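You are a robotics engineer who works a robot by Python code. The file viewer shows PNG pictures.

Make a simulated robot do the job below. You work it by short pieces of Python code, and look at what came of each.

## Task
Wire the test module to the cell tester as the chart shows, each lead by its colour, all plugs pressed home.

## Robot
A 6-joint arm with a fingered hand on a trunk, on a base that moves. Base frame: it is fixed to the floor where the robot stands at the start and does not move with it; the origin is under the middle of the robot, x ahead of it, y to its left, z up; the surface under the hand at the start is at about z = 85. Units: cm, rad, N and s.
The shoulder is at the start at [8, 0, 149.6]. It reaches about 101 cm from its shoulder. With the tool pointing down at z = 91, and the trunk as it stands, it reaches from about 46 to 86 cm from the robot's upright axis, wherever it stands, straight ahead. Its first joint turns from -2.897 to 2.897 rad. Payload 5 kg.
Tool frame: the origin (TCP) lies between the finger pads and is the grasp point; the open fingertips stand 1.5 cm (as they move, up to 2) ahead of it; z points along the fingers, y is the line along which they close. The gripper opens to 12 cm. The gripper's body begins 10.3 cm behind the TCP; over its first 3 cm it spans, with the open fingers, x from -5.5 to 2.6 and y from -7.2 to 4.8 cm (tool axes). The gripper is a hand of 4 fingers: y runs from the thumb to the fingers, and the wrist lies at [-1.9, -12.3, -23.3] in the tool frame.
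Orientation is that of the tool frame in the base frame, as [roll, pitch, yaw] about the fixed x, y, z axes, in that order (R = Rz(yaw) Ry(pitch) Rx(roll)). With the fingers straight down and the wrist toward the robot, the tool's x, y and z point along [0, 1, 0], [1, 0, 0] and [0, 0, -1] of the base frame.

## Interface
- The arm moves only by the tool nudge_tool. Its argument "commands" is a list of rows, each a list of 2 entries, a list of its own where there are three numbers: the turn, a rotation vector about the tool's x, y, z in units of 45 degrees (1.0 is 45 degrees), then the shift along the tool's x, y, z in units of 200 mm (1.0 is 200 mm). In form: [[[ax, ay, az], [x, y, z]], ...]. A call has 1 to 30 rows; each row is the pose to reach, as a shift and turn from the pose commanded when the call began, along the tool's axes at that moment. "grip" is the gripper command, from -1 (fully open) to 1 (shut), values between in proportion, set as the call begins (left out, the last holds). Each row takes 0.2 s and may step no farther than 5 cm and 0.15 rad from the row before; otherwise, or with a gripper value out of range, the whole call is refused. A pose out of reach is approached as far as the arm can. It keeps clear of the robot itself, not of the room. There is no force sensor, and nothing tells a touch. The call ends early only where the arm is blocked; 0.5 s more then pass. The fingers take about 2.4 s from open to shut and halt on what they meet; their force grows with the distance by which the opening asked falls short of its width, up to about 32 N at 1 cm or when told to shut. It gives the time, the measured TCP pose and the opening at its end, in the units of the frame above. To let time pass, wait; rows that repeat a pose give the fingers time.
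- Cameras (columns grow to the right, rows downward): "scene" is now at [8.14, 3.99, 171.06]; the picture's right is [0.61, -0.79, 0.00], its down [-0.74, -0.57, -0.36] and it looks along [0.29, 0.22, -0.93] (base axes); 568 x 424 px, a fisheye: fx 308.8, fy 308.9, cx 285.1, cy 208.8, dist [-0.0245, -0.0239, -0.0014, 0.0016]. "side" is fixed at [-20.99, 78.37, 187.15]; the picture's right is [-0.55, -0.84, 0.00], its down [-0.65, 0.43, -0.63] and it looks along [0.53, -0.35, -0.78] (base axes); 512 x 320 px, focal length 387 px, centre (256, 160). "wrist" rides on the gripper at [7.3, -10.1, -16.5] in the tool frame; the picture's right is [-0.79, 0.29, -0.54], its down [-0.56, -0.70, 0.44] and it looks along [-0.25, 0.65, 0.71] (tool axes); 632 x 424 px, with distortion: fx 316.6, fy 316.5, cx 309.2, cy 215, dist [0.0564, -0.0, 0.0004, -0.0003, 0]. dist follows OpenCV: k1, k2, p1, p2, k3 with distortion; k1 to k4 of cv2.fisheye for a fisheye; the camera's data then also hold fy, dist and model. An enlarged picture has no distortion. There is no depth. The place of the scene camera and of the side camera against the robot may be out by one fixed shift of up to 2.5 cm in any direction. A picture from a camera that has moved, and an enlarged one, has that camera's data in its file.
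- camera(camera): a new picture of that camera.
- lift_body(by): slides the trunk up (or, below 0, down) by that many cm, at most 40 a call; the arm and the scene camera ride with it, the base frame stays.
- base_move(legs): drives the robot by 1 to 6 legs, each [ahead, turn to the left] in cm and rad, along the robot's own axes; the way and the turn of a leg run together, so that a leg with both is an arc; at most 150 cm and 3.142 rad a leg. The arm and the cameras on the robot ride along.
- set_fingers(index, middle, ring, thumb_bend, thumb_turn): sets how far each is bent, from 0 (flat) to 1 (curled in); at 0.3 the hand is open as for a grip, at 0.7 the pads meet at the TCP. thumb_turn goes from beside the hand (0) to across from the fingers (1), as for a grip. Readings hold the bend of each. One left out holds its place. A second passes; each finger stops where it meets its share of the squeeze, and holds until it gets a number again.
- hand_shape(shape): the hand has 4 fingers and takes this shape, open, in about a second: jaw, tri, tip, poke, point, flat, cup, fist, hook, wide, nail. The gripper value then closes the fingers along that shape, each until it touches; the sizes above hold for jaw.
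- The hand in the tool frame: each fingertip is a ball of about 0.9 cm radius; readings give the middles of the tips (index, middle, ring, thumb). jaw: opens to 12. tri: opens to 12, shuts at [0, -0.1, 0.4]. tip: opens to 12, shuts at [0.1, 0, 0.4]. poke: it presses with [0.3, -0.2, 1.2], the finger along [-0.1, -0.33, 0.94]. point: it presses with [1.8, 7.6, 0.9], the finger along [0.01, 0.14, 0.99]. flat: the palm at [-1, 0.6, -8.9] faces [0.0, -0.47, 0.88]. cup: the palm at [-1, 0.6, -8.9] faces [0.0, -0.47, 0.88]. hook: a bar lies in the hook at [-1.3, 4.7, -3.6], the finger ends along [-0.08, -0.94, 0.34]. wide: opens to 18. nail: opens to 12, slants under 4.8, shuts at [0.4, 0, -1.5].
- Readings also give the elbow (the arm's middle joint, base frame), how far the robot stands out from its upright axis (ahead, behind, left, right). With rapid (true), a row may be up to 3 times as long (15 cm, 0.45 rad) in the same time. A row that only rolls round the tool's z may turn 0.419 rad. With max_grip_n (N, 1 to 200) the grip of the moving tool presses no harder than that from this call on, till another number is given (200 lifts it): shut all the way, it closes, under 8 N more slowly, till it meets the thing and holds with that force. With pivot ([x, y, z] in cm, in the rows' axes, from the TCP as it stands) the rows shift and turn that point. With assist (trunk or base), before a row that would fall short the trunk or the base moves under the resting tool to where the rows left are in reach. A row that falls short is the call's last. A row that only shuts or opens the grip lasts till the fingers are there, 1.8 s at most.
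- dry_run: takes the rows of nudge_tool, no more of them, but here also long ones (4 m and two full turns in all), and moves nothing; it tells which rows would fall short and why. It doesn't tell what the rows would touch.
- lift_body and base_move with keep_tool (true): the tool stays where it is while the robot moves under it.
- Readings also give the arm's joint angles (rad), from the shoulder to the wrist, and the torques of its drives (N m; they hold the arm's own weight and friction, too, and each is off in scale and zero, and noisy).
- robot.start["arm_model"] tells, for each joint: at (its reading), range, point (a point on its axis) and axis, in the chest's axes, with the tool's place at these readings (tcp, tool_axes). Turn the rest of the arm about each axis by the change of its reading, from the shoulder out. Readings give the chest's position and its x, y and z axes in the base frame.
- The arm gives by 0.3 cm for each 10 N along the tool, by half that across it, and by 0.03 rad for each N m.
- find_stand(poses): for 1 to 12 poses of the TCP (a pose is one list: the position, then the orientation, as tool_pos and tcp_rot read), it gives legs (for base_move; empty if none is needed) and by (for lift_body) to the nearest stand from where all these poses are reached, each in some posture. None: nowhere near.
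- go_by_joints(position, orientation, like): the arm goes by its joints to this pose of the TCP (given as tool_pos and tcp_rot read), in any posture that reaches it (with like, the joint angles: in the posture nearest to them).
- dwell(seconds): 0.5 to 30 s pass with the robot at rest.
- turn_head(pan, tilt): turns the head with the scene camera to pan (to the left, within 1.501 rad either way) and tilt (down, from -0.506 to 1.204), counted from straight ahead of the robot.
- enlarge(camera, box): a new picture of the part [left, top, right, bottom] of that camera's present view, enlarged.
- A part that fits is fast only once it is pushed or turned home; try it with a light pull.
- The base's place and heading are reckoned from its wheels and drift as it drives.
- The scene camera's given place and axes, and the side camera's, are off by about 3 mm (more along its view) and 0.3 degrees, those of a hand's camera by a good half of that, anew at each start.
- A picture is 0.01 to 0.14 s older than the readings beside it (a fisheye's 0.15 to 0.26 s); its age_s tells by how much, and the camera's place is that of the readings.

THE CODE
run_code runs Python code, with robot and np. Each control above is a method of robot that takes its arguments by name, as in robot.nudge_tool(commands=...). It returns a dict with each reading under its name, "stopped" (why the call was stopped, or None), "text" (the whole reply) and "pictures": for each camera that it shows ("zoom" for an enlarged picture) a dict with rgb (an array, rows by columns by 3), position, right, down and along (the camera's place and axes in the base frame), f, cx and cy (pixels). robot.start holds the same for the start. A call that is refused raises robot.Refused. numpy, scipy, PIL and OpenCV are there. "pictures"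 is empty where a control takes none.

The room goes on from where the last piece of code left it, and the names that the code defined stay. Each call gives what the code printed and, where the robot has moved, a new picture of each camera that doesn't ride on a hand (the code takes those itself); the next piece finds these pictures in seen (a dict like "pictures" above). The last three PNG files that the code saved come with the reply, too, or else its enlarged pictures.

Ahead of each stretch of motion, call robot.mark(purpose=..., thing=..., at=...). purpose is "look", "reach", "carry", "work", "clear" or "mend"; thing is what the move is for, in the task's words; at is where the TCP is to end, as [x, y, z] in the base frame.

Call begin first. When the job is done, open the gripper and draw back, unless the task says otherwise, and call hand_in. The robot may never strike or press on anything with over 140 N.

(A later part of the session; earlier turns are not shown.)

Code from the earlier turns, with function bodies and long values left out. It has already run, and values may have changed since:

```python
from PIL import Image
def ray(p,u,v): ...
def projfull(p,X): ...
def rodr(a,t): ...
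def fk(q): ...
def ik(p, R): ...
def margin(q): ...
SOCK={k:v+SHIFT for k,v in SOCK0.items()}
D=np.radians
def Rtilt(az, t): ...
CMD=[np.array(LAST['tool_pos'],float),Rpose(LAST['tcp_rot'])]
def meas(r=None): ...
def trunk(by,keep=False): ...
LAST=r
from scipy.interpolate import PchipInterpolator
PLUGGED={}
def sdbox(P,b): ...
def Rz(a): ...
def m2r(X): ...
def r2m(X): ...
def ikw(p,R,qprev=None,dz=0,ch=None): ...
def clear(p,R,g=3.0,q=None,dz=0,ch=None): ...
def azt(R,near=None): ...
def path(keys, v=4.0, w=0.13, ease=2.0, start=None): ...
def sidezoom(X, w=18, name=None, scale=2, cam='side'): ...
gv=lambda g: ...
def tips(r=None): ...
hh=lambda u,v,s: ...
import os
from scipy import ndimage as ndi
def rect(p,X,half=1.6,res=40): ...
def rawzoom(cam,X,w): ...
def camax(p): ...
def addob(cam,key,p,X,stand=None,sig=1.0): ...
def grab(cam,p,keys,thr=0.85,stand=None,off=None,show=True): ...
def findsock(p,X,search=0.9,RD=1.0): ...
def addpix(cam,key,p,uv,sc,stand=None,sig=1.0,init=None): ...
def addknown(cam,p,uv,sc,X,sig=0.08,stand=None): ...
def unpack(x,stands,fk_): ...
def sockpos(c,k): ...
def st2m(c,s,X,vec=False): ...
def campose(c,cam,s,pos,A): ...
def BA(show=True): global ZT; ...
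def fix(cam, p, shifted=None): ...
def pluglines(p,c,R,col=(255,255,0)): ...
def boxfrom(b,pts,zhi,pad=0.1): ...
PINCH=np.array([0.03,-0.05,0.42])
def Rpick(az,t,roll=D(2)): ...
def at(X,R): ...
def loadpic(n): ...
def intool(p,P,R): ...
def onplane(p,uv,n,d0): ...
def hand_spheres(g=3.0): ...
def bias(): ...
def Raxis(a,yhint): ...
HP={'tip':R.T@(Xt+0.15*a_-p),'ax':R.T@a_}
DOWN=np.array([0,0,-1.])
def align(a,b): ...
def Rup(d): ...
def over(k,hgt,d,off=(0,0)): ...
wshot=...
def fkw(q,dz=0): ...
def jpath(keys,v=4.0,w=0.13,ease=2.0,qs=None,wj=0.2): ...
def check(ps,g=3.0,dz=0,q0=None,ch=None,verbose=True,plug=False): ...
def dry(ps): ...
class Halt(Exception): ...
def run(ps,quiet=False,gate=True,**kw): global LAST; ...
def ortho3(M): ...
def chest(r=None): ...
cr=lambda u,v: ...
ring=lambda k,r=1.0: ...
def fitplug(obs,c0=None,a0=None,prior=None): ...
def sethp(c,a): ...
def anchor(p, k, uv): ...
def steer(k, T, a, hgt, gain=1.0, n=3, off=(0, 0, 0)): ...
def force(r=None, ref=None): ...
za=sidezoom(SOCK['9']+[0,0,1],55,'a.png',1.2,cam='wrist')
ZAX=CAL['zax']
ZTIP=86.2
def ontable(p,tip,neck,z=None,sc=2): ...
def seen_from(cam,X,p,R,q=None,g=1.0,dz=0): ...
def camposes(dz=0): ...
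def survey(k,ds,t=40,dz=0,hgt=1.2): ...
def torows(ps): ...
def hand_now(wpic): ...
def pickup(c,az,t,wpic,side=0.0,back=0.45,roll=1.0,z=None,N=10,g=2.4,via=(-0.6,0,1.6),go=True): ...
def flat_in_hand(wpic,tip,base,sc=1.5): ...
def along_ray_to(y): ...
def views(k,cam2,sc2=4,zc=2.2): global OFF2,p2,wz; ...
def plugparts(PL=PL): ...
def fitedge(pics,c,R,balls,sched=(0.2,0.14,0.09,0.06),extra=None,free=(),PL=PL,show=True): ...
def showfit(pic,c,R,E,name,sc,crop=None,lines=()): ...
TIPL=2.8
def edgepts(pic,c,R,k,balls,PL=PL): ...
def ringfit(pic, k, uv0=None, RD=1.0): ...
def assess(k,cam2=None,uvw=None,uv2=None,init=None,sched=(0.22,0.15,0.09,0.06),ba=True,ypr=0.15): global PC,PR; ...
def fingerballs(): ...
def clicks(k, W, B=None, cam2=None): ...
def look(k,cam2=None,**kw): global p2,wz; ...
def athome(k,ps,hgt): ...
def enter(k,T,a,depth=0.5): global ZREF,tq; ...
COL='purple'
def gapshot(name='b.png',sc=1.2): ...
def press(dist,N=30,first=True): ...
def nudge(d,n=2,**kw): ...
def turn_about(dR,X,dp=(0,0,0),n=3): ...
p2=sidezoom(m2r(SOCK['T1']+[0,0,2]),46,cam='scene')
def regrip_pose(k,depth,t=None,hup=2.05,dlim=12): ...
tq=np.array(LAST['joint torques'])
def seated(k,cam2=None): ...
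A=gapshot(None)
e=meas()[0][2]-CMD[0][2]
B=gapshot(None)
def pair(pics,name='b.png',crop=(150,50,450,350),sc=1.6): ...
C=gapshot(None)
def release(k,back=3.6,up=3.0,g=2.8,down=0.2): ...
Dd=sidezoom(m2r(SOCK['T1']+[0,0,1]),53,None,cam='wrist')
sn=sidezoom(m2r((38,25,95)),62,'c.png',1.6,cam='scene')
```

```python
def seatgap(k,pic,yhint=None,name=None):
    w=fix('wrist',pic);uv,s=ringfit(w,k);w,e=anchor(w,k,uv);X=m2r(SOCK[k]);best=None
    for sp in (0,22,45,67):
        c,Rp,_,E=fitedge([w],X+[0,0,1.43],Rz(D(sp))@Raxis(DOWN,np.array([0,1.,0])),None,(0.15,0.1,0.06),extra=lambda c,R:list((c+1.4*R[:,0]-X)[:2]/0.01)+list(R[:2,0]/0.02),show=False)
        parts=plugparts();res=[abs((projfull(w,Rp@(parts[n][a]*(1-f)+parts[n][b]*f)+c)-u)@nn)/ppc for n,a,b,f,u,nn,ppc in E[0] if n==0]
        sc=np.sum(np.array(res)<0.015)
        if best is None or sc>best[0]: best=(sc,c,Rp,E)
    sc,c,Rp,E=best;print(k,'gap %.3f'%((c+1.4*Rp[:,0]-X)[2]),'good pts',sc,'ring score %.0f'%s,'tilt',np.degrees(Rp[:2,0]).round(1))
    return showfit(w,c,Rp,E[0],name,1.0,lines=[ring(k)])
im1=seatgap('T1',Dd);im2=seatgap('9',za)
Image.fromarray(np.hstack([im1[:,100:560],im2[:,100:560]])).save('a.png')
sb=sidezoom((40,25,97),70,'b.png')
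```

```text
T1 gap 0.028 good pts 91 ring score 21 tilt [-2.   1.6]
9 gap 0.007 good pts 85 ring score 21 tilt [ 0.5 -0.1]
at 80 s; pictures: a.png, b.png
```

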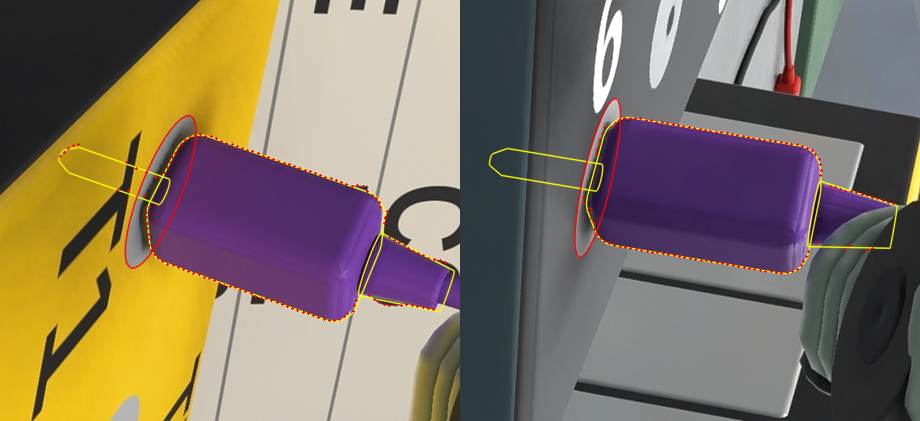

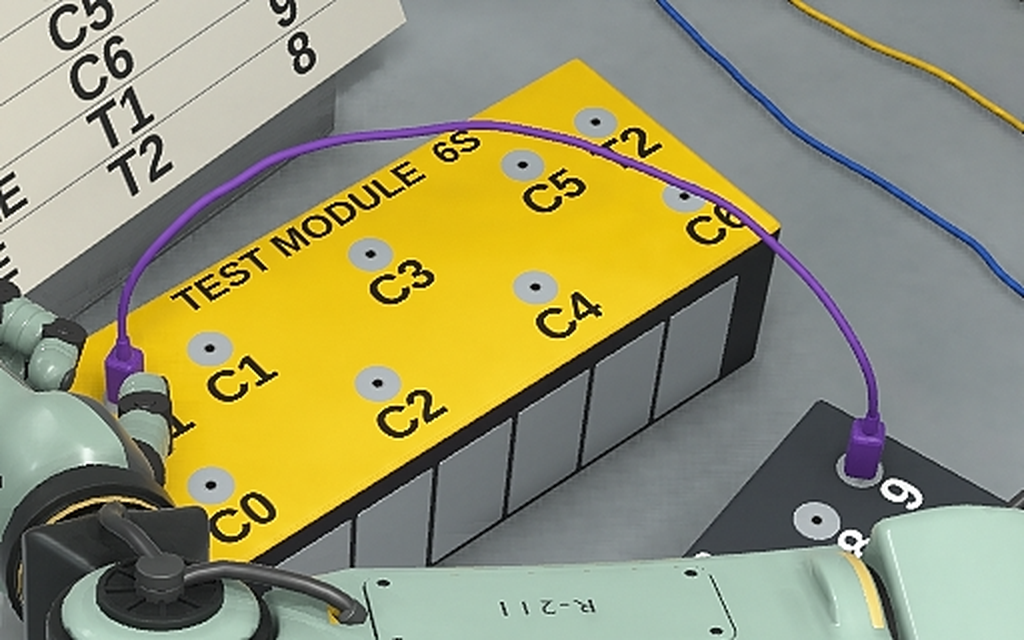

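```python
CORD={}
def trace(pa,A,sa,pb,B,sb_,n=24):
    def dens(P,m=150):
        P=np.array(P,float);u=np.r_[0,np.cumsum(np.linalg.norm(np.diff(P,axis=0),axis=1))];return PchipInterpolator(u,P,axis=0)(np.linspace(0,u[-1],m))
    ra=np.array([ray(pa,*hh(*x,sa)) for x in dens(A)]);rb=np.array([ray(pb,*hh(*x,sb_)) for x in dens(B)])
    N=np.cross(ra[:,None],rb[None]);C=np.abs(N@(pb['position']-pa['position']))/np.linalg.norm(N,axis=-1)
    m=len(ra);Dm=np.full((m,m),1e9);Dm[0,0]=0;back={}
    for i in range(m):
        for j in range(m):
            if i or j:
                o=[(Dm[i-a,j-b]+C[i,j]*(a+b)+0.03*(a!=b),(i-a,j-b)) for a,b in((1,1),(1,2),(2,1),(1,0),(0,1)) if i>=a and j>=b]
                Dm[i,j],back[i,j]=min(o)
    ij=(m-1,m-1);X=[]
    while True:
        i,j=ij;M=[np.eye(3)-np.outer(d,d) for d in(ra[i],rb[j])];X.append(np.linalg.solve(M[0]+M[1],M[0]@pa['position']+M[1]@pb['position']))
        if ij==(0,0): break
        ij=back[ij]
    X=ndi.uniform_filter1d(np.array(X[::-1]),7,axis=0,mode='nearest');u=np.r_[0,np.cumsum(np.linalg.norm(np.diff(X,axis=0),axis=1))]
    X=np.stack([np.interp(np.linspace(0,u[-1],n),u,X[:,k]) for k in range(3)],1);print('length %.1f'%u[-1]);return r2m(X)
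CORD['purple']=trace(fix('side',sb),[(124,342),(126,290),(165,228),(220,190),(280,158),(350,137),(470,126),(560,137),(650,172),(740,215),(810,275),(855,345),(873,415)],2,
   fix('scene',sn),[(273,115),(280,85),(310,62),(360,62),(430,90),(490,150),(560,230),(605,300),(630,380),(636,470),(638,550),(610,620),(565,690),(528,745),(514,798)],1.6)
print(CORD['purple'][::2])
_clear=clear
def clear(p,R,g=3.0,q=None,dz=0,ch=None):
    out=_clear(p,R,g,q,dz,ch);S,lab=hand_spheres(g);P=S[:,:3]@R.T+p;rad=S[:,3]
    if q is not None:
        c,C=ch or chest();pts=fk(q)[2]@C.T+c+[0,0,dz];E=pts[2];W=pts[4]
        P=np.vstack([P,[E*(1-s)+W*s for s in np.linspace(0,1,6)]]);rad=np.r_[rad,[7.5,6.5,5.5,5.5,5.5,6]];lab=lab+['arm']*6
    P=r2m(P)
    for k,X in CORD.items():
        d=np.linalg.norm(P[:,None]-X[None],axis=-1).min(1)-rad-.2;i=int(np.argmin(d))
        if 'cord' not in out or d[i]<out['cord'][0]: out['cord']=(d[i],lab[i]+'/'+k)
    return out
```

```text
length 44.5
[[ 47.13  40.11  98.66]
 [ 48.12  38.36 101.68]
 [ 47.35  35.56 104.08]
 [ 47.3   32.7  104.48]
 [ 45.95  29.39 105.27]
 [ 45.46  25.73 104.18]
 [ 44.47  22.22 102.94]
 [ 42.21  19.27 101.97]
 [ 39.42  16.86 100.8 ]
 [ 36.22  15.05  99.85]
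 [ 32.46  14.64  99.08]
 [ 29.59  14.54  96.73]]
at 80 s; pictures: none, as the robot has not moved
```

```python
sb=sidezoom((28,-22,85.6),45,'a.png');sbn=sb
p=sidezoom((73,-10,85.6),45,'b.png');sbf=p
for a_d,t in [(188,0),(188,10),(188,15),(160,30),(150,40),(145,45),(135,45)]:
    P,R=at([25.5,-23,ZTIP],Rpick(D(a_d),D(t),D(1)));print(a_d,t,ikw(P,R,np.array([.7,.3,0,1,0,-1.9,-2.]),dz=9))
survey('T2',[-30,0,20,40,60],t=33,dz=9)
```

```text
188 0 [ 0.8   0.31  0.    1.16  0.41 -1.99 -2.44]
188 10 [ 0.73  0.39  0.    1.01  0.32 -2.   -2.34]
188 15 [ 0.71  0.44  0.    0.91  0.28 -1.99 -2.3 ]
160 30 [ 0.79  0.62  0.    0.49  0.41 -1.83 -1.88]
150 40 None
145 45 None
135 45 None
-30 q [-0.37 -0.09  0.    1.77 -0.27 -0.58 -0.89] m 0.80 elbow 8.1 side tip/neck -2.0 -2.0 scene -1.0 1.0 {'cord': (-2.1, 'palm0/purple')}
0 q [-0.03 -0.06  0.    1.74  0.85 -0.87 -2.18] m 0.82 elbow 9.2 side tip/neck -0.9 -1.1 scene -2.0 -0.3 {'cord': (-0.7, 'palm0/purple')}
20 q [ 0.11  0.07  0.    1.59  1.07 -1.27 -2.52] m 0.49 elbow 14.7 side tip/neck -0.1 -0.4 scene -1.5 -1.0 {'cord': (1.2, 'index2/purple')}
40 q [ 0.17  0.26  0.    1.34  1.12 -1.61 -2.76] m 0.25 elbow 22.1 side tip/neck 0.4 1.0 scene -1.1 -0.6 {}
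60 q [ 0.17  0.5   0.    0.97  1.06 -1.86 -3.03] m -0.03 elbow 30.5 side tip/neck 0.6 1.0 scene -1.0 -0.3 {}
at 80 s; pictures: a.png, b.png
```

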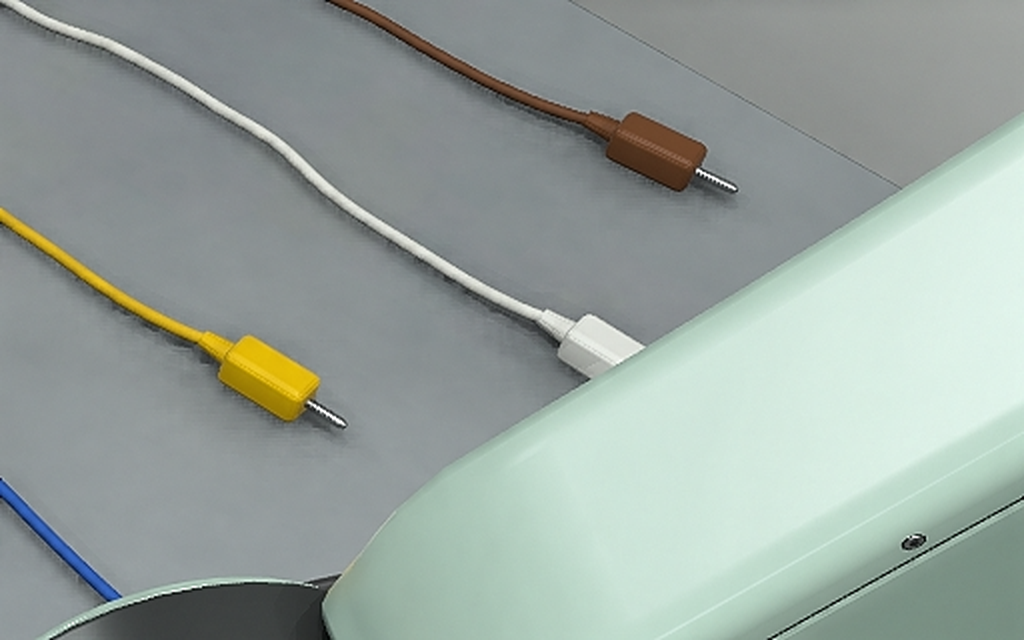

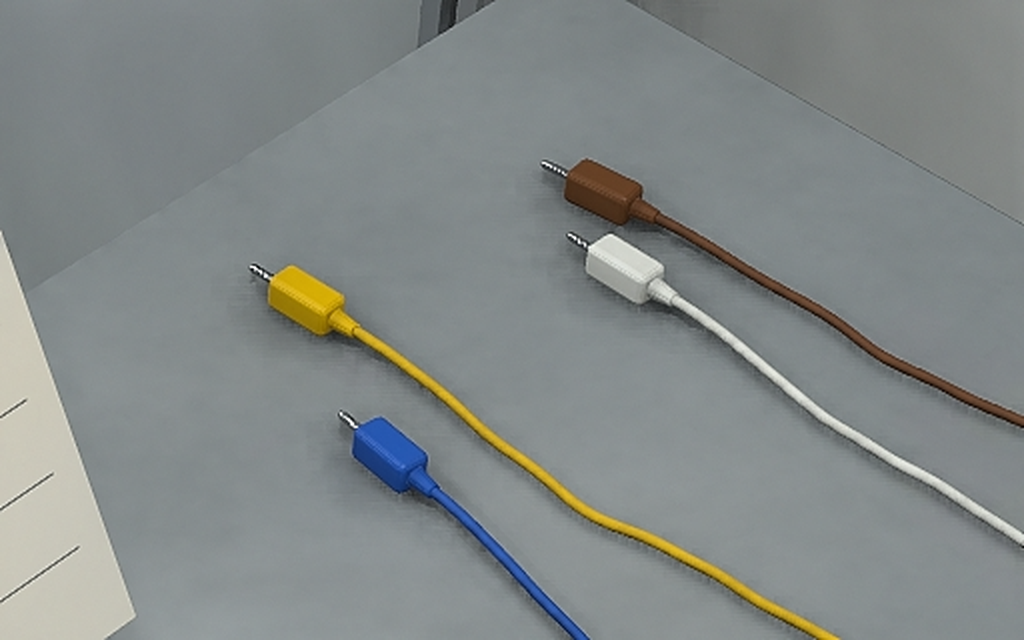

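```python
def qof(P,R,dz=0,br=-1):
    c_,C=chest();s=ik(C.T@(P-c_-[0,0,dz]),C.T@R)
    return None if not s else [x for x in s if x[5]*br>0][0]
def mg(P,R,dz=0):
    q=qof(P,R,dz)
    return -9 if q is None else min(margin(q),q[3]-0.25,(fk(q)[2][2][0]-1.0)/30)
for dz in (10,5,0):
    print('dz',dz,[(t,round(mg(*at([25.7,-23.6,ZTIP],Rpick(D(188),D(t),D(1))),dz),2),round(mg(*at([25.7,-23.6,ZTIP+5],Rpick(D(188),D(t),D(1))),dz),2)) for t in(-30,-20,-10,0,10,20,30)])
    for X in [(25.7,-23.6),(23,-21),(22,-18),(21,-14)]:
        print('  ',X,[(a,round(float(mg(*at([*X,ZTIP],Rpick(D(a),D(42),D(1))),dz)),2)) for a in (170,150,135,120,100)])
c_wn,az_wn=ontable(fix('side',loadpic('002_zoom') if False else sbn),(660,390),(540,316))
cw,azw=ontable(fix('side',sbf),(567,233),(675,300));cb,azb=ontable(fix('side',sbf),(541,162),(657,216))
```

```text
dz 10 [(-30, np.float64(0.13), np.float64(0.01)), (-20, np.float64(0.11), np.float64(-0.02)), (-10, np.float64(0.08), np.float64(-0.06)), (0, np.float64(0.05), np.float64(-0.09)), (10, np.float64(0.05), np.float64(-0.11)), (20, np.float64(0.09), np.float64(-0.11)), (30, -9, np.float64(-0.06))]
   (25.7, -23.6) [(170, -9.0), (150, -9.0), (135, -9.0), (120, -9.0), (100, 0.36)]
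   (23, -21) [(170, -9.0), (150, -9.0), (135, -9.0), (120, 0.23), (100, 0.3)]
   (22, -18) [(170, -9.0), (150, 0.16), (135, 0.15), (120, 0.18), (100, 0.28)]
   (21, -14) [(170, 0.04), (150, 0.06), (135, 0.1), (120, 0.16), (100, 0.28)]
dz 5 [(-30, np.float64(0.01), np.float64(-0.09)), (-20, np.float64(-0.02), np.float64(-0.14)), (-10, np.float64(-0.06), np.float64(-0.18)), (0, np.float64(-0.09), np.float64(-0.23)), (10, np.float64(-0.11), np.float64(-0.26)), (20, np.float64(-0.11), np.float64(-0.27)), (30, np.float64(-0.06), np.float64(-0.26))]
   (25.7, -23.6) [(170, -9.0), (150, -9.0), (135, 0.14), (120, 0.13), (100, 0.23)]
   (23, -21) [(170, -0.01), (150, -0.01), (135, 0.01), (120, 0.06), (100, 0.18)]
   (22, -18) [(170, -0.12), (150, -0.08), (135, -0.03), (120, 0.04), (100, 0.17)]
   (21, -14) [(170, -0.18), (150, -0.12), (135, -0.05), (120, 0.03), (100, 0.17)]
dz 0 [(-30, np.float64(-0.09), np.float64(-0.19)), (-20, np.float64(-0.14), np.float64(-0.25)), (-10, np.float64(-0.18), np.float64(-0.3)), (0, np.float64(-0.23), np.float64(-0.35)), (10, np.float64(-0.26), np.float64(-0.39)), (20, np.float64(-0.27), np.float64(-0.41)), (30, np.float64(-0.26), np.float64(-0.42))]
   (25.7, -23.6) [(170, -0.11), (150, -0.1), (135, -0.07), (120, -0.01), (100, 0.12)]
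   (23, -21) [(170, -0.26), (150, -0.2), (135, -0.14), (120, -0.06), (100, 0.08)]
   (22, -18) [(170, -0.31), (150, -0.24), (135, -0.16), (120, -0.08), (100, 0.07)]
   (21, -14) [(170, -0.34), (150, -0.25), (135, -0.17), (120, -0.08), (100, 0.08)]
centre [ 25.84 -22.75  85.58] az -170.2 len 4.27
centre [ 72.86 -14.75  85.58] az 9.6 len 5.26
centre [ 76.87 -16.97  85.58] az 18.1 len 5.15
at 80 s; pictures: none, as the robot has not moved
```

```python
COL='white'
c=np.array([25.35,-22.85,ZAX]);az=D(189)
hov=at(c+[-1.5,2.0,4.2],Rpick(D(163),D(14),0))
print([round(float(mg(*at(c+o,Rpick(D(a),D(t),0)),10)),2) for o,a,t in[([-1.5,2,4.2],163,14),([-.5,.5,2.2],176,17),([0.45,0,.6],185,19),([-3,4,.6],150,42),([-3,4,.6],135,45)]])
robot.mark(purpose='reach',thing='white lead, near plug',at=(c+[0,0,1]).tolist())
trunk(10)
ks=[(np.array([42,36,115.]),Rtilt(D(118),D(-45))),(np.array([36,8,112.]),Rtilt(D(115),D(-15))),(np.array([27,-15,98.]),Rtilt(D(135),D(5))),hov]
ps=path(ks,v=4.5,w=0.14);m,q=check(ps,2.8)
if m>0.015:
    run(ps,grip=gv(2.6))
    wz=sidezoom((c+meas()[0])/2,90,'a.png',1.5,cam='wrist')
```

```text
[-0.01, 0.01, 0.08, -9.0, 0.14]
t 82.1 stopped None pos [44.81, 43.32, 109.99] rot [3.137, 1.099, 2.169] gap 2.94 q [-1.068, 0.588, 0.0, 1.045, -1.18, -1.377, 0.154] chest [-13.27, -0.08, 155.85] base [-13.59, -0.2, 0.005]
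21 rows; margin (-0.01, 5.0, 19.0) elbow x 5.8 max dq 0.24 q end [ 0.82  0.25  0.    1.28  0.5  -2.02 -1.9 ] {'table': (3.9, 'index0', 20)}
at 82 s; pictures: scene, side
```

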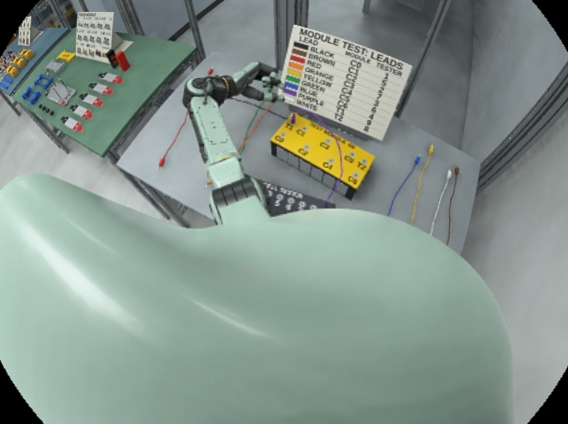

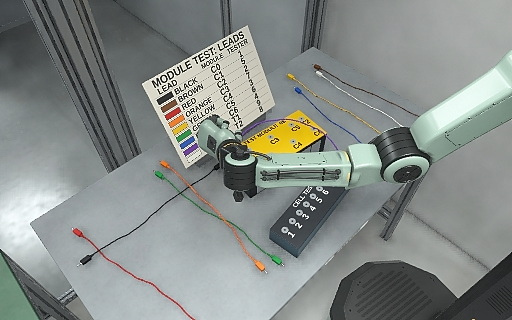

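```python
best_=sorted([(round(float(mg(*at(c+[dx,dy,3.4],Rpick(D(a),D(t),0)))),3),dx,dy,a,t) for dx in(0,1.5,3) for dy in(0,-1.5) for a in(160,170,180) for t in(10,20,25)],reverse=True);print(best_[:12])
hov=at(c+[1.8,-0.8,3.4],Rpick(D(168),D(20),0))
ks=[(np.array([42,36,115.]),Rtilt(D(118),D(-45))),(np.array([37,8,112.]),Rtilt(D(112),D(-15))),(np.array([30,-17,97.]),Rtilt(D(125),D(10))),hov]
ps=path(ks,v=4.5,w=0.14);m,q=check(ps,2.8)
if m>0.015:
    run(ps,grip=gv(2.6))
    wz=sidezoom((c+meas()[0])/2,90,'a.png',1.5,cam='wrist')
```

```text
[(0.137, 3, -1.5, 160, 25), (0.133, 3, -1.5, 170, 25), (0.131, 3, -1.5, 180, 25), (0.114, 3, -1.5, 160, 10), (0.109, 3, 0, 160, 25), (0.109, 3, 0, 160, 10), (0.108, 3, -1.5, 160, 20), (0.094, 3, 0, 170, 25), (0.093, 3, 0, 160, 20), (0.093, 1.5, -1.5, 160, 25), (0.089, 1.5, -1.5, 160, 10), (0.086, 1.5, 0, 160, 10)]
24 rows; margin (0.05, 5.0, 21.0) elbow x 7.2 max dq 0.23 q end [ 0.76  0.48  0.    0.88  0.41 -1.96 -1.96] {'table': (3.1, 'index0', 23)}
t 87.5 pos [27.12, -23.86, 89.39] err [-0.21 -0.22  0.03] rot err [0.004, -0.001, 0.0] gap 2.55 tips [0.16, 2.18, 0.44] [-0.02, -2.27, 0.24]
at 88 s; pictures: scene, side, a.png
```

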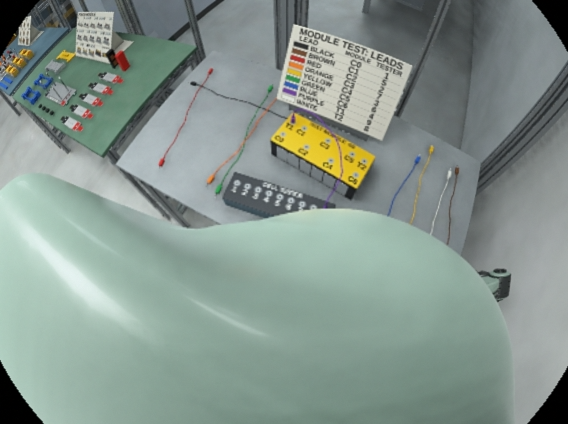

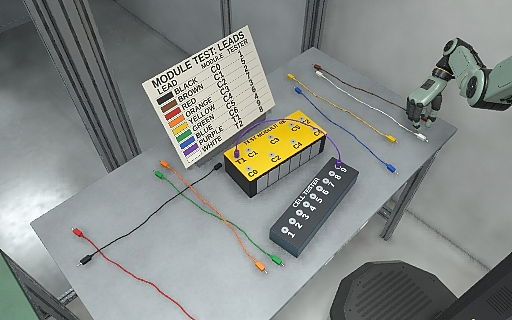

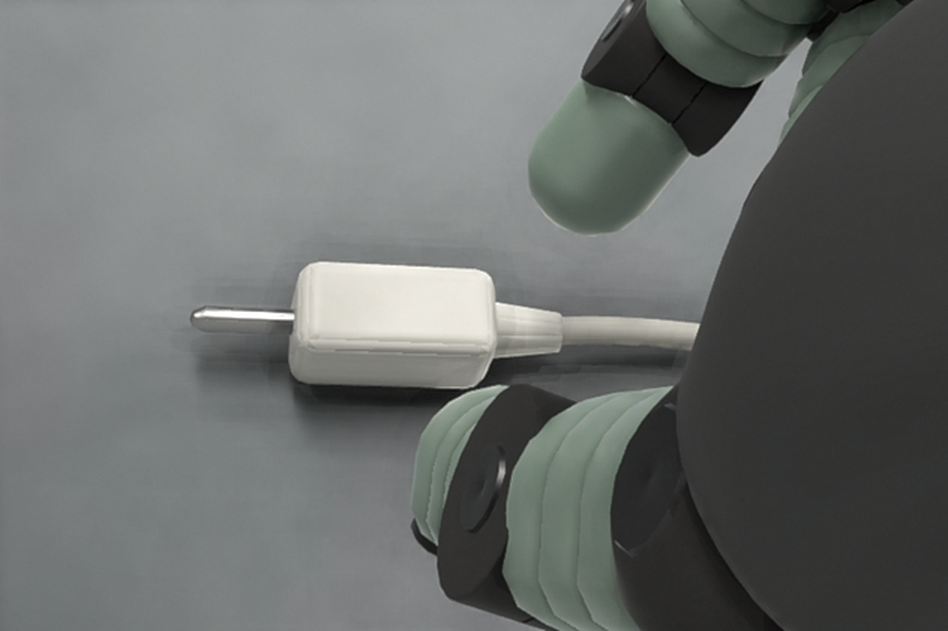

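```python
def locate(wpic,tip,neck,cam2='side',sc=1.5):
    w=fix('wrist',wpic);c,az=ontable(w,tip,neck,sc=sc)
    c1,R1,_,E=fitedge([w],c,Rz(az),fingerballs(),(0.15,0.09,0.06),extra=lambda c,R:[R[2,0]/0.03,R[2,1]/0.05,(c[2]-ZAX)/0.01],show=False)
    print('wrist fit',c1,'az %.1f'%np.degrees(np.arctan2(R1[1,0],R1[0,0])),len(E[0]))
    if cam2:
        f=fix(cam2,sidezoom(r2m(c) if cam2=='side' else c,42,cam=cam2))
        c2,R2,_,E=fitedge([w,f],c1,R1,fingerballs(),(0.25,0.15,0.09,0.06),extra=lambda c,R:[R[2,0]/0.03,R[2,1]/0.05]);print('two views',c2)
    return c1,np.arctan2(R1[1,0],R1[0,0])
c,az=locate(wz,(190,321),(562,333))
pickup(c,az-D(3),D(22),wz,back=0.35,roll=2.5,z=86.12,N=8,g=2.6,via=(-1.0,0.2,1.3))
wz=wshot('a.png');
```

```text
centre [ 25.23 -22.86  85.58] az -169.8 len 5.22
wrist fit [ 25.23 -22.83  85.57] az -170.4 151
edge fit: n [152, 104] inliers 0.82 sd tip [0.   0.01 0.01]
two views [ 25.23 -22.84  85.59]
7 rows; margin (0.03, 5.0, 1.0) elbow x 24.3 max dq 0.09 q end [ 0.67  0.58  0.    0.59  0.25 -1.9  -2.24] {'table': (0.3, 'thumb0', 6)}
t 89.4 pos [25.87, -22.91, 86.63] err [-0.06 -0.37  0.14] rot err [-0.004, -0.009, 0.004] gap 2.59 tips [0.16, 2.18, 0.44] [0.07, -2.17, 0.25]
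tips [[25.3, -20.77, 86.36], [25.97, -25.07, 86.34]] aim [ 25.58 -22.79  86.12]
t 90.9 pos [25.83, -22.94, 86.63] err [-0.1  -0.4   0.14] rot err [-0.003, -0.005, 0.004] gap 0.78 tips [0.17, 1.2, 0.48] [0.16, -1.65, 0.43]
at 91 s; pictures: scene, side, a.png
```

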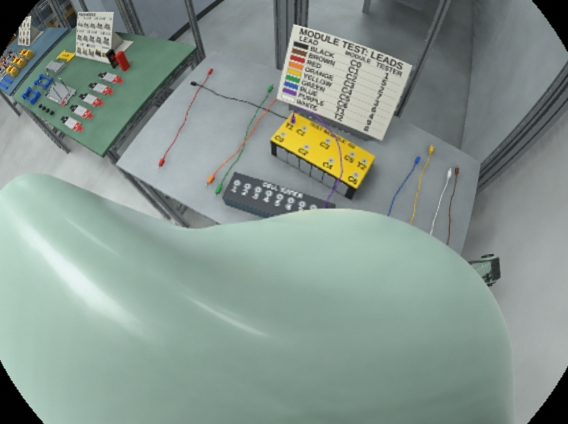

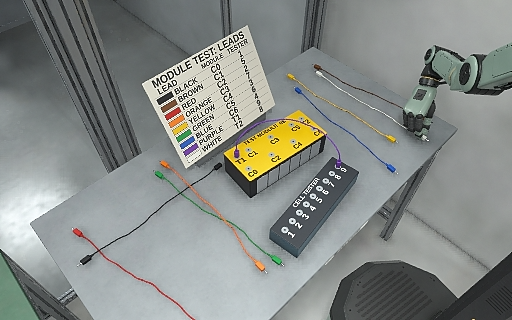

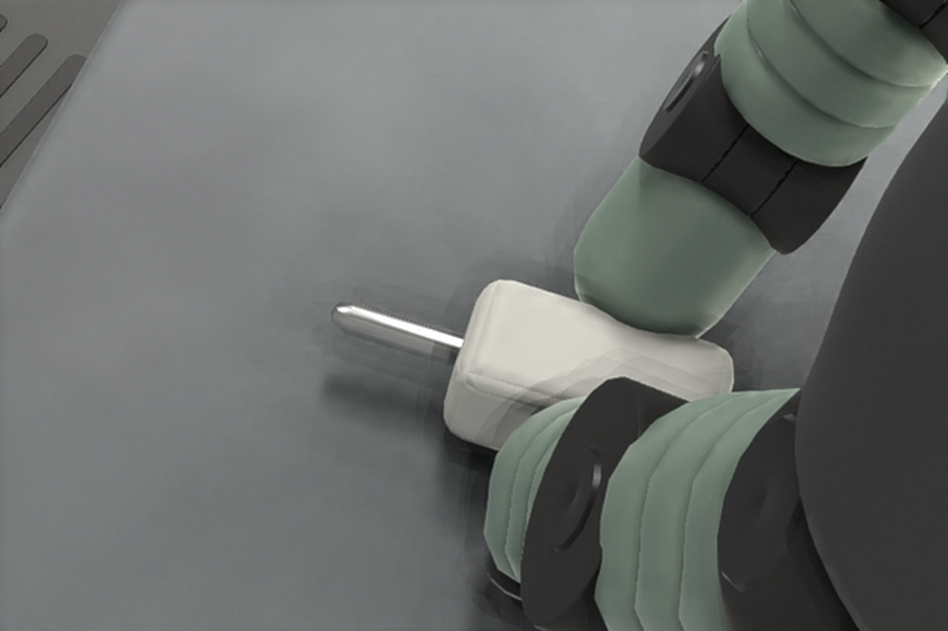

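```python
def inhand(cam2='side',init=None,sched=(0.25,0.15,0.09,0.06),ypr=0.15,new=True):
    global wz,PC,PR
    if new: wz=wshot()
    w=fix('wrist',wz);pics=[w];p,R=hand_now(wz)
    if init is None: a=R@HP['ax'];init=(p+R@HP['tip']-TIPL*a,Raxis(a,R@HP.get('y',np.array([0,1.,0]))))
    c,Rp=init
    if cam2: pics.append(fix(cam2,sidezoom(r2m(c) if cam2=='side' else c,42 if cam2=='side' else 46,cam=cam2)))
    F=np.array(LAST['fingertips']);mid=(F[0]+F[3])/2
    c,Rp,_,E=fitedge(pics,c,Rp,fingerballs(),sched,extra=lambda c,R2:[((R.T@(c-p))[1]-mid[1])/ypr]);PC,PR=c,Rp;a=Rp[:,0]
    HP['tip']=R.T@(c+TIPL*a-p);HP['ax']=R.T@a;HP['y']=R.T@Rp[:,1]
    print('centre',c,'elev %.1f'%np.degrees(np.arcsin(a[2])),'| t_eff %.1f skew %.1f'%(np.degrees(np.arctan2(HP['ax'][2],HP['ax'][0])),np.degrees(np.arcsin(HP['ax'][1]))),'pinch in plug',Rp.T@(p+R@mid-c),'tip',HP['tip'])
    A=showfit(w,c,Rp,E[0],None,1.0)
    if cam2:
        sc2=4;uv=(projfull(pics[1],c)+.5)*sc2;x0=int(np.clip(uv[0]-200,0,None));y0=int(np.clip(uv[1]-210,0,None))
        B=showfit(pics[1],c,Rp,E[1],None,sc2,(x0,y0,x0+400,y0+A.shape[0]));B=np.pad(B,((0,A.shape[0]-B.shape[0]),(0,0),(0,0)));A=np.hstack([A,B])
    Image.fromarray(A).save('a.png')
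inhand(init=(c+[0,-0.2,0],Rz(az)),new=False,ypr=0.5)
```

```text
edge fit: n [51, 60] inliers 0.91 sd tip [0.01 0.01 0.02]
centre [ 25.37 -23.19  85.56] elev 1.1 | t_eff 20.4 skew -6.4 pinch in plug [-0.12  0.06  0.7 ] tip [ 2.64 -0.54  2.13]
at 91 s; pictures: a.png
```

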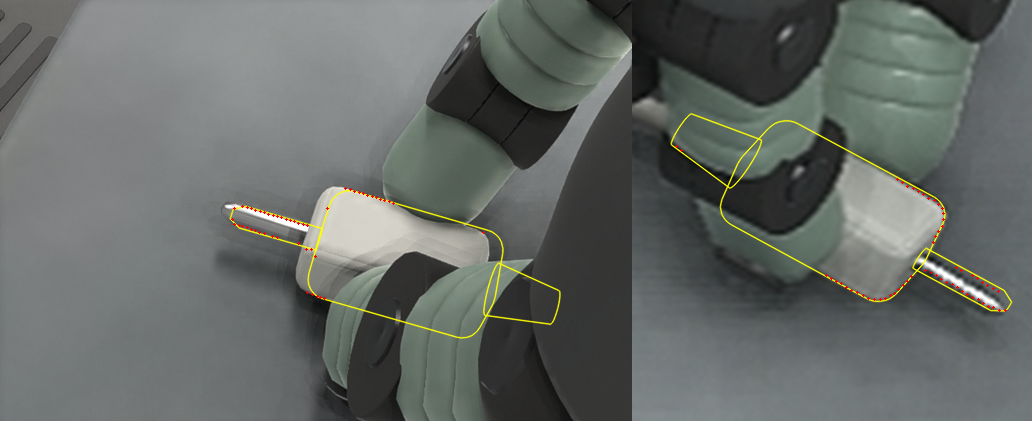

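```python
robot.mark(purpose='carry',thing='white lead, first plug, to module socket T2',at=(SOCK['T2']+[0,0,2.5]).tolist())
def pinchcmd(): return CMD[0]+CMD[1]@PINCH
X0=pinchcmd();az0,t0=azt(CMD[1],D(180));print(X0,np.degrees([az0,t0]))
ks=[at(X0+[-0.6,0.7,0.2],Rpick(D(174),D(24),D(2))),at([23.3,-19.6,X0[2]+0.15],Rpick(D(148),D(36),D(1.5))),at([22.3,-18.5,X0[2]-0.12],Rpick(D(135),D(45),D(1.5)))]
ps=path(ks,v=1.0,w=0.1);m,q=check(ps,1.0)
if m>0.015:
    run(ps);print(tips()[[0,3]])
    p,R=meas();a=np.array([np.cos(D(142)),np.sin(D(142)),0.1]);inhand(init=(tips()[[0,3]].mean(0)+0.2*a-[0,0,.5],Raxis(a,np.cross([0,0,1],a))),ypr=0.2)
```

```text
[ 25.75 -22.59  86.11] [186.61  22.02]
13 rows; margin (0.09, 5.0, 2.0) elbow x 23.2 max dq 0.09 q end [ 0.91  0.58  0.    0.37  0.59 -1.77 -1.56] {'table': (0.2, 'thumb0', 11)}
t 94.1 pos [22.43, -18.99, 86.35] err [-0.13 -0.3   0.09] rot err [-0.001, 0.001, -0.0] gap 0.86 tips [0.17, 1.2, 0.48] [0.2, -1.56, 0.33]
[[ 22.96 -17.81  86.16]
 [ 21.06 -19.83  86.22]]
edge fit: n [43, 60] inliers 0.92 sd tip [0.01 0.01 0.01]
centre [ 21.86 -18.75  85.53] elev 3.8 | t_eff 41.0 skew -5.1 pinch in plug [-0.1  -0.01  0.63] tip [ 1.95 -0.46  2.77]
at 94 s; pictures: scene, side, a.png
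```

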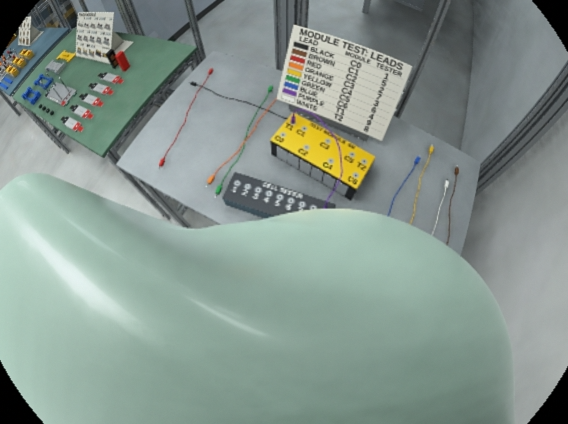

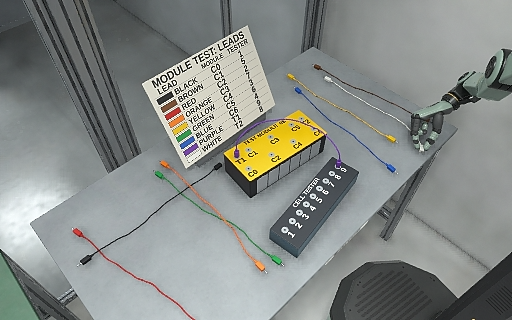

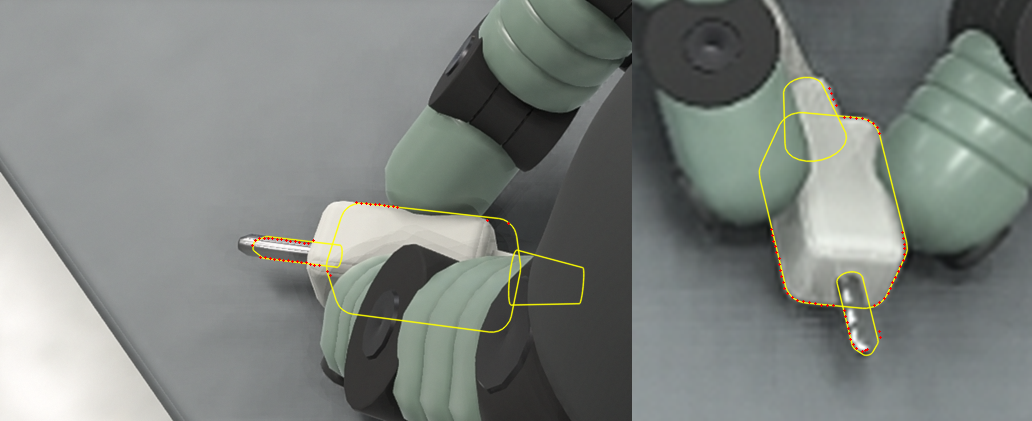

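```python
def quality(pic,c,Rp,balls):
    parts=plugparts();E=edgepts(pic,c,Rp,0.06,balls)
    return sum(abs((projfull(pic,Rp@(parts[n][a]*(1-f)+parts[n][b]*f)+c)-u)@nn)/ppc<(0.02 if ppc>35 else 0.035) for n,a,b,f,u,nn,ppc in E)
def robustfit(pics,c,Rp,ex,spread=True):
    balls=fingerballs();w=pics[0];a=Rp[:,0];v=c-w['position'];u=np.cross(a,v);u/=np.linalg.norm(u);best=None
    starts=[(0,0,0)]+([(s,0,0) for s in(-.3,.3)]+[(0,s,0) for s in(-.22,.22)]+[(0,0,s) for s in(-.13,.13)] if spread else [])
    for s,t,r in starts:
        c1,R1,_,E=fitedge([w],c+s*a+t*u,rodr(v/np.linalg.norm(v),r)@Rp,balls,(0.2,0.12,0.07),extra=lambda cc,RR:ex(cc,RR)+[((RR[:,0]-a)@v)/np.linalg.norm(v)/0.06],show=False)
        sc=quality(w,c1,R1,balls)
        if best is None or sc>best[0]: best=(sc,c1,R1)
    _,c,Rp=best
    if len(pics)>1:
        best=None;vv=v/np.linalg.norm(v);piv=c
        for s,r in [(0,0)]+([(-.25,0),(.25,0),(0,-.1),(0,.1)] if spread else []):
            c1,R1,_,E=fitedge(pics,c+s*vv,rodr(u,r)@Rp,balls,(0.16,0.1,0.06),extra=ex,show=False)
            sc=sum(quality(p,c1,R1,balls) for p in pics)
            if best is None or sc>best[0]: best=(sc,c1,R1)
        _,c,Rp=best
    c,Rp,_,E=fitedge(pics,c,Rp,balls,(0.06,),extra=ex);return c,Rp,E
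def panel(pics,c,Rp,E,lines=(),sc=1.0,name='a.png'):
    A=showfit(pics[0],c,Rp,E[0],None,sc,lines=lines)
    if len(pics)>1:
        sc2=3.5;uv=(projfull(pics[1],c+[0,0,-.4])+.5)*sc2;x0=int(np.clip(uv[0]-180,0,None));y0=int(np.clip(uv[1]-A.shape[0]/2,0,None))
        B=showfit(pics[1],c,Rp,E[1],None,sc2,(x0,y0,x0+360,y0+A.shape[0]),lines=lines);B=np.pad(B,((0,A.shape[0]-B.shape[0]),(0,0),(0,0)));A=np.hstack([A,B])
    Image.fromarray(A).save(name)
def report(c,Rp):
    global PC,PR
    PC,PR=c,Rp;p,R=meas();a=Rp[:,0];F=np.array(LAST['fingertips']);mid=(F[0]+F[3])/2
    HP['tip']=R.T@(c+TIPL*a-p);HP['ax']=R.T@a;HP['y']=R.T@Rp[:,1]
    print('t_eff %.1f skew %.1f'%(np.degrees(np.arctan2(HP['ax'][2],HP['ax'][0])),np.degrees(np.arcsin(HP['ax'][1]))),'pinch in plug',Rp.T@(p+R@mid-c),'tip',HP['tip'])
def guess():
    p,R=meas();a=R@HP['ax'];return p+R@HP['tip']-TIPL*a,Raxis(a,R@HP.get('y',np.array([0,1.,0])))
def yprior(s):
    p,R=meas();F=np.array(LAST['fingertips']);ym=(F[0,1]+F[3,1])/2
    return lambda c,R2:[((R.T@(c-p))[1]-ym)/s]
def inhand(cam2='side',init=None,ypr=0.12,new=True):
    global wz
    if new: wz=wshot()
    pics=[fix('wrist',wz)];c,Rp=init or guess()
    if cam2: pics.append(fix(cam2,sidezoom(r2m(c) if cam2=='side' else c,42 if cam2=='side' else 46,cam=cam2)))
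    c,Rp,E=robustfit(pics,c,Rp,yprior(ypr));print('centre',c,'elev %.1f'%np.degrees(np.arcsin(Rp[2,0])));report(c,Rp);panel(pics,c,Rp,E)
def assess(k,cam2=None,uvw=None,uv2=None,init=None,ba=True,ypr=0.15,spread=True,**kw):
    w=fix('wrist',wz);uv,s=ringfit(w,k,uvw)
    if ba and s>18: addpix('wrist',k,wz,uv,1,sig=2.0)
    if s>13 or uvw is not None: w,e=anchor(w,k,uv);ANCH['wrist']=e
    else: e=ANCH.get('wrist',np.zeros(3));w['position']=w['position']+e
    pics=[w];txt='anchor wrist %s score %.0f'%(e,s)
    if cam2:
        f=fix(cam2,p2)
        if cam2=='scene' or uv2 is not None:
            uv,s=ringfit(f,k,uv2)
            if s>14 or uv2 is not None: f,e=anchor(f,k,uv);ANCH['scene']=e
            else: e=ANCH.get('scene',np.zeros(3));f['position']=f['position']+e
            txt+=' | %s %s score %.0f'%(cam2,e,s)
        pics.append(f)
    print(txt);c,Rp=init or guess()
    c,Rp,E=robustfit(pics,c,Rp,yprior(ypr),spread);report(c,Rp);a=Rp[:,0];T=c+TIPL*a
    print('tip - socket',T-m2r(SOCK[k]),'tilt deg',np.degrees(a[:2]).round(1));panel(pics,c,Rp,E,[ring(k)],1.1);return T,a
ANCH={}
inhand(new=False);os.replace('a.png','c.png')
dd=D(38);kf=over('T2',1.3,dd);kf=(kf[0]-bias()*[.6,.6,0],kf[1])
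ks=[(CMD[0]+[0.5,-0.2,1.8],Rpick(D(132),D(42),0)),(np.array([30,-15,94.]),Rtilt(D(128),D(15))),(np.array([42,-2,101.]),Rtilt(D(165),D(-28))),(kf[0]+[-1.5,-2.5,1.8],Rtilt(D(208),D(-46))),kf]
ps=path(ks,v=3.5,w=0.13);m,q=check(ps,1.0,plug=True)
if m>0.015:
    run(ps);T,a=look('T2','side')
```

```text
edge fit: n [70, 48] inliers 0.94 sd tip [0.01 0.01 0.02]
centre [ 21.6  -18.5   85.52] elev -0.4
t_eff 45.3 skew -3.0 pinch in plug [-0.52  0.01  0.67] tip [ 2.04 -0.41  3.23]
22 rows; margin (0.09, 5.0, 1.0) elbow x 11.0 max dq 0.34 q end [ 0.13  0.32  0.    1.32  1.01 -1.66 -2.53] {'module': (3.8, 'thumb0', 21), 'table': (0.9, 'index0', 0), 'cord': (3.7, 'middle1/purple', 21), 'pin': (0.4, 'table', 0)}
t 99.2 pos [48.39, 12.91, 99.74] err [-0.27 -0.25  0.24] rot err [0.003, -0.005, -0.005] gap 0.85 tips [0.17, 1.2, 0.48] [0.02, -1.65, 0.45]
anchor wrist [-0.03  0.04  0.04] score 30
edge fit: n [83, 50] inliers 0.95 sd tip [0.01 0.01 0.01]
t_eff 33.8 skew -2.5 pinch in plug [-0.47 -0.02  0.44] tip [ 2.57 -0.39  2.65]
tip - socket [-0.8  -0.53  1.58] tilt deg [-9.  -6.4]
at 100 s; pictures: scene, side, c.png, a.png
```

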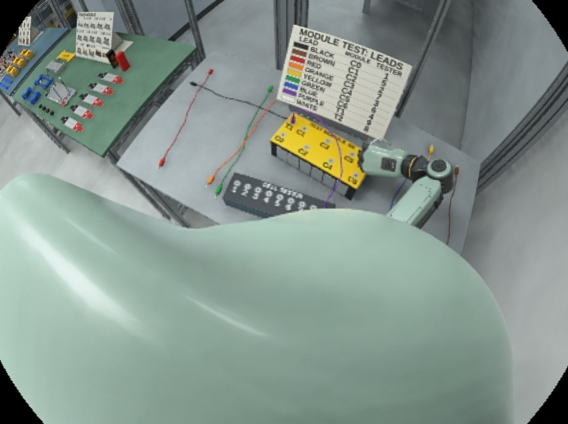

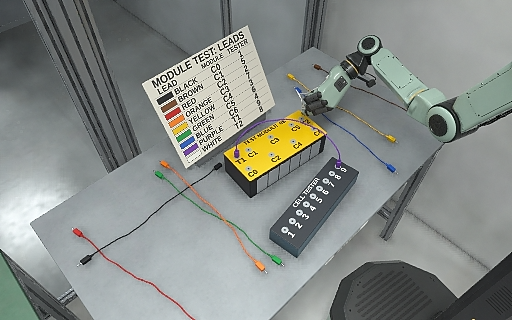

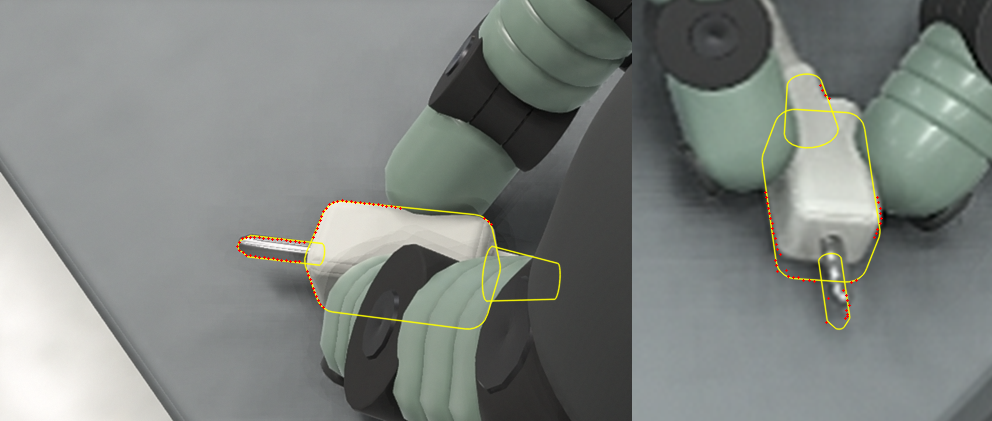

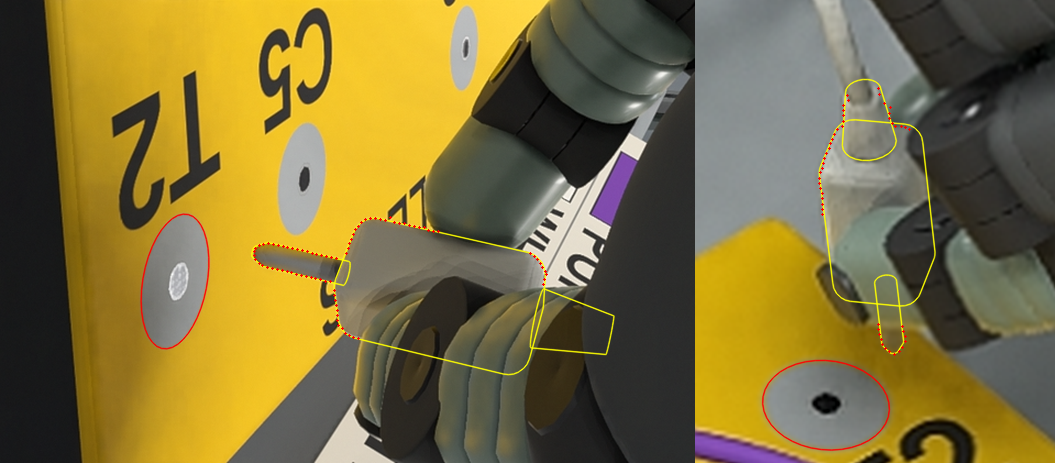

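```python
ps=steer('T2',T,a,0.35,n=4);athome('T2',ps,0.35)
run(ps);T,a=look('T2','side',spread=False)
```

```text
at home {'module': (0.8, 'index0'), 'cord': (3.5, 'middle2/purple')}
t 100.7 pos [48.74, 12.84, 98.34] err [-0.15 -0.44  0.15] rot err [0.004, 0.0, -0.001] gap 0.85 tips [0.17, 1.2, 0.48] [0.02, -1.65, 0.45]
anchor wrist [-0.03  0.01 -0.02] score 27
edge fit: n [78, 63] inliers 0.92 sd tip [0.01 0.02 0.01]
t_eff 32.4 skew -4.3 pinch in plug [-0.48  0.16  0.54] tip [ 2.58 -0.31  2.68]
tip - socket [ 0.07 -0.11  0.23] tilt deg [-0.3 -2.2]
at 101 s; pictures: scene, side, a.png
```

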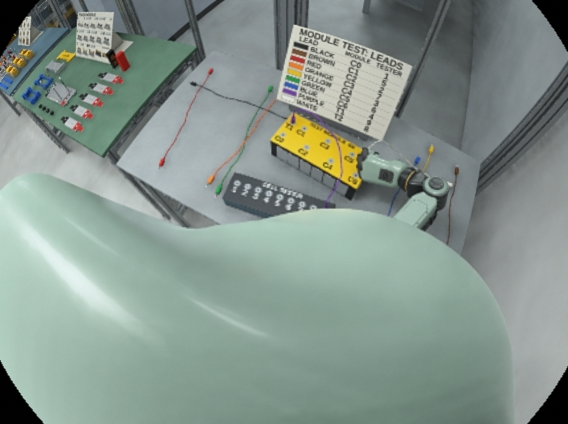

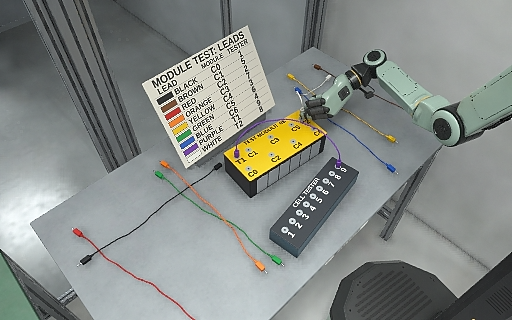

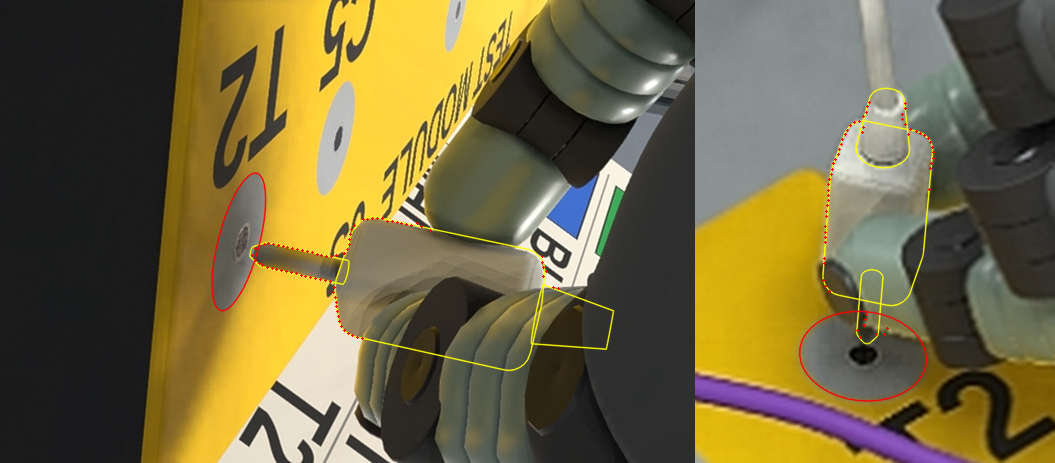

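```python
def press(dist,N=30,first=True,fwd=0.0,thumb=0.0):
    p0,R0=CMD[0].copy(),CMD[1].copy();n=max(2,int(np.ceil(dist/0.35)))
    fw=R0[:,2].copy();fw[2]=0;fw/=np.linalg.norm(fw);th=np.array([fw[1],-fw[0],0]);lat=fwd*fw+thumb*th
    r=run([(p0+0.2*lat,R0)]*first+[(p0-[0,0,s*dist]+lat*min(1,0.2+s*1.1),R0) for s in np.arange(1,n+1)/n],gate=False,grip=1,max_grip_n=N);print('force',force(ref=tq))
enter('T2',T,a,0.5);T,a=look('T2','side',ba=False,spread=False);os.replace('a.png','c.png')
dep=-(T-m2r(SOCK['T2']))[2]
if dep>0.2:
    press(1.4-dep+0.7,fwd=0.3,thumb=0.1);gapshot()
    T,a=look('T2','side',ba=False,init=(m2r(SOCK['T2'])+[0,0,1.6],PR))
```

```text
t 102.4 pos [48.62, 12.86, 97.53] err [-0.18 -0.42  0.08] rot err [0.004, -0.005, -0.002] gap 0.87 tips [0.17, 1.2, 0.48] [-0.01, -1.58, 0.37]
force [1.17 1.41 1.82]
anchor wrist [0.01 0.   0.02] score 21
edge fit: n [70, 55] inliers 0.92 sd tip [0.01 0.02 0.01]
t_eff 33.1 skew -4.4 pinch in plug [-0.36  0.11  0.61] tip [ 2.4  -0.29  2.66]
tip - socket [ 0.04  0.07 -0.39] tilt deg [ 0.8 -0.3]
t 104.0 pos [48.74, 12.84, 96.49] err [-0.36 -0.57  0.75] rot err [0.008, -0.01, -0.001] gap 0.75 tips [0.23, 1.07, 0.54] [-0.11, -1.39, 0.24]
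force [-3.04 -0.99 15.2 ]
anchor wrist [0.01 0.   0.02] score 7
edge fit: n [59, 3] inliers 0.87 sd tip [0.06 0.12 0.01]
t_eff 40.0 skew -1.2 pinch in plug [-0.08 -0.26 -0.87] tip [ 2.74 -0.74  1.66]
tip - socket [-0.34 -0.93 -1.21] tilt deg [4.6 6.7]
at 104 s; pictures: scene, side, c.png, b.png, a.png
```

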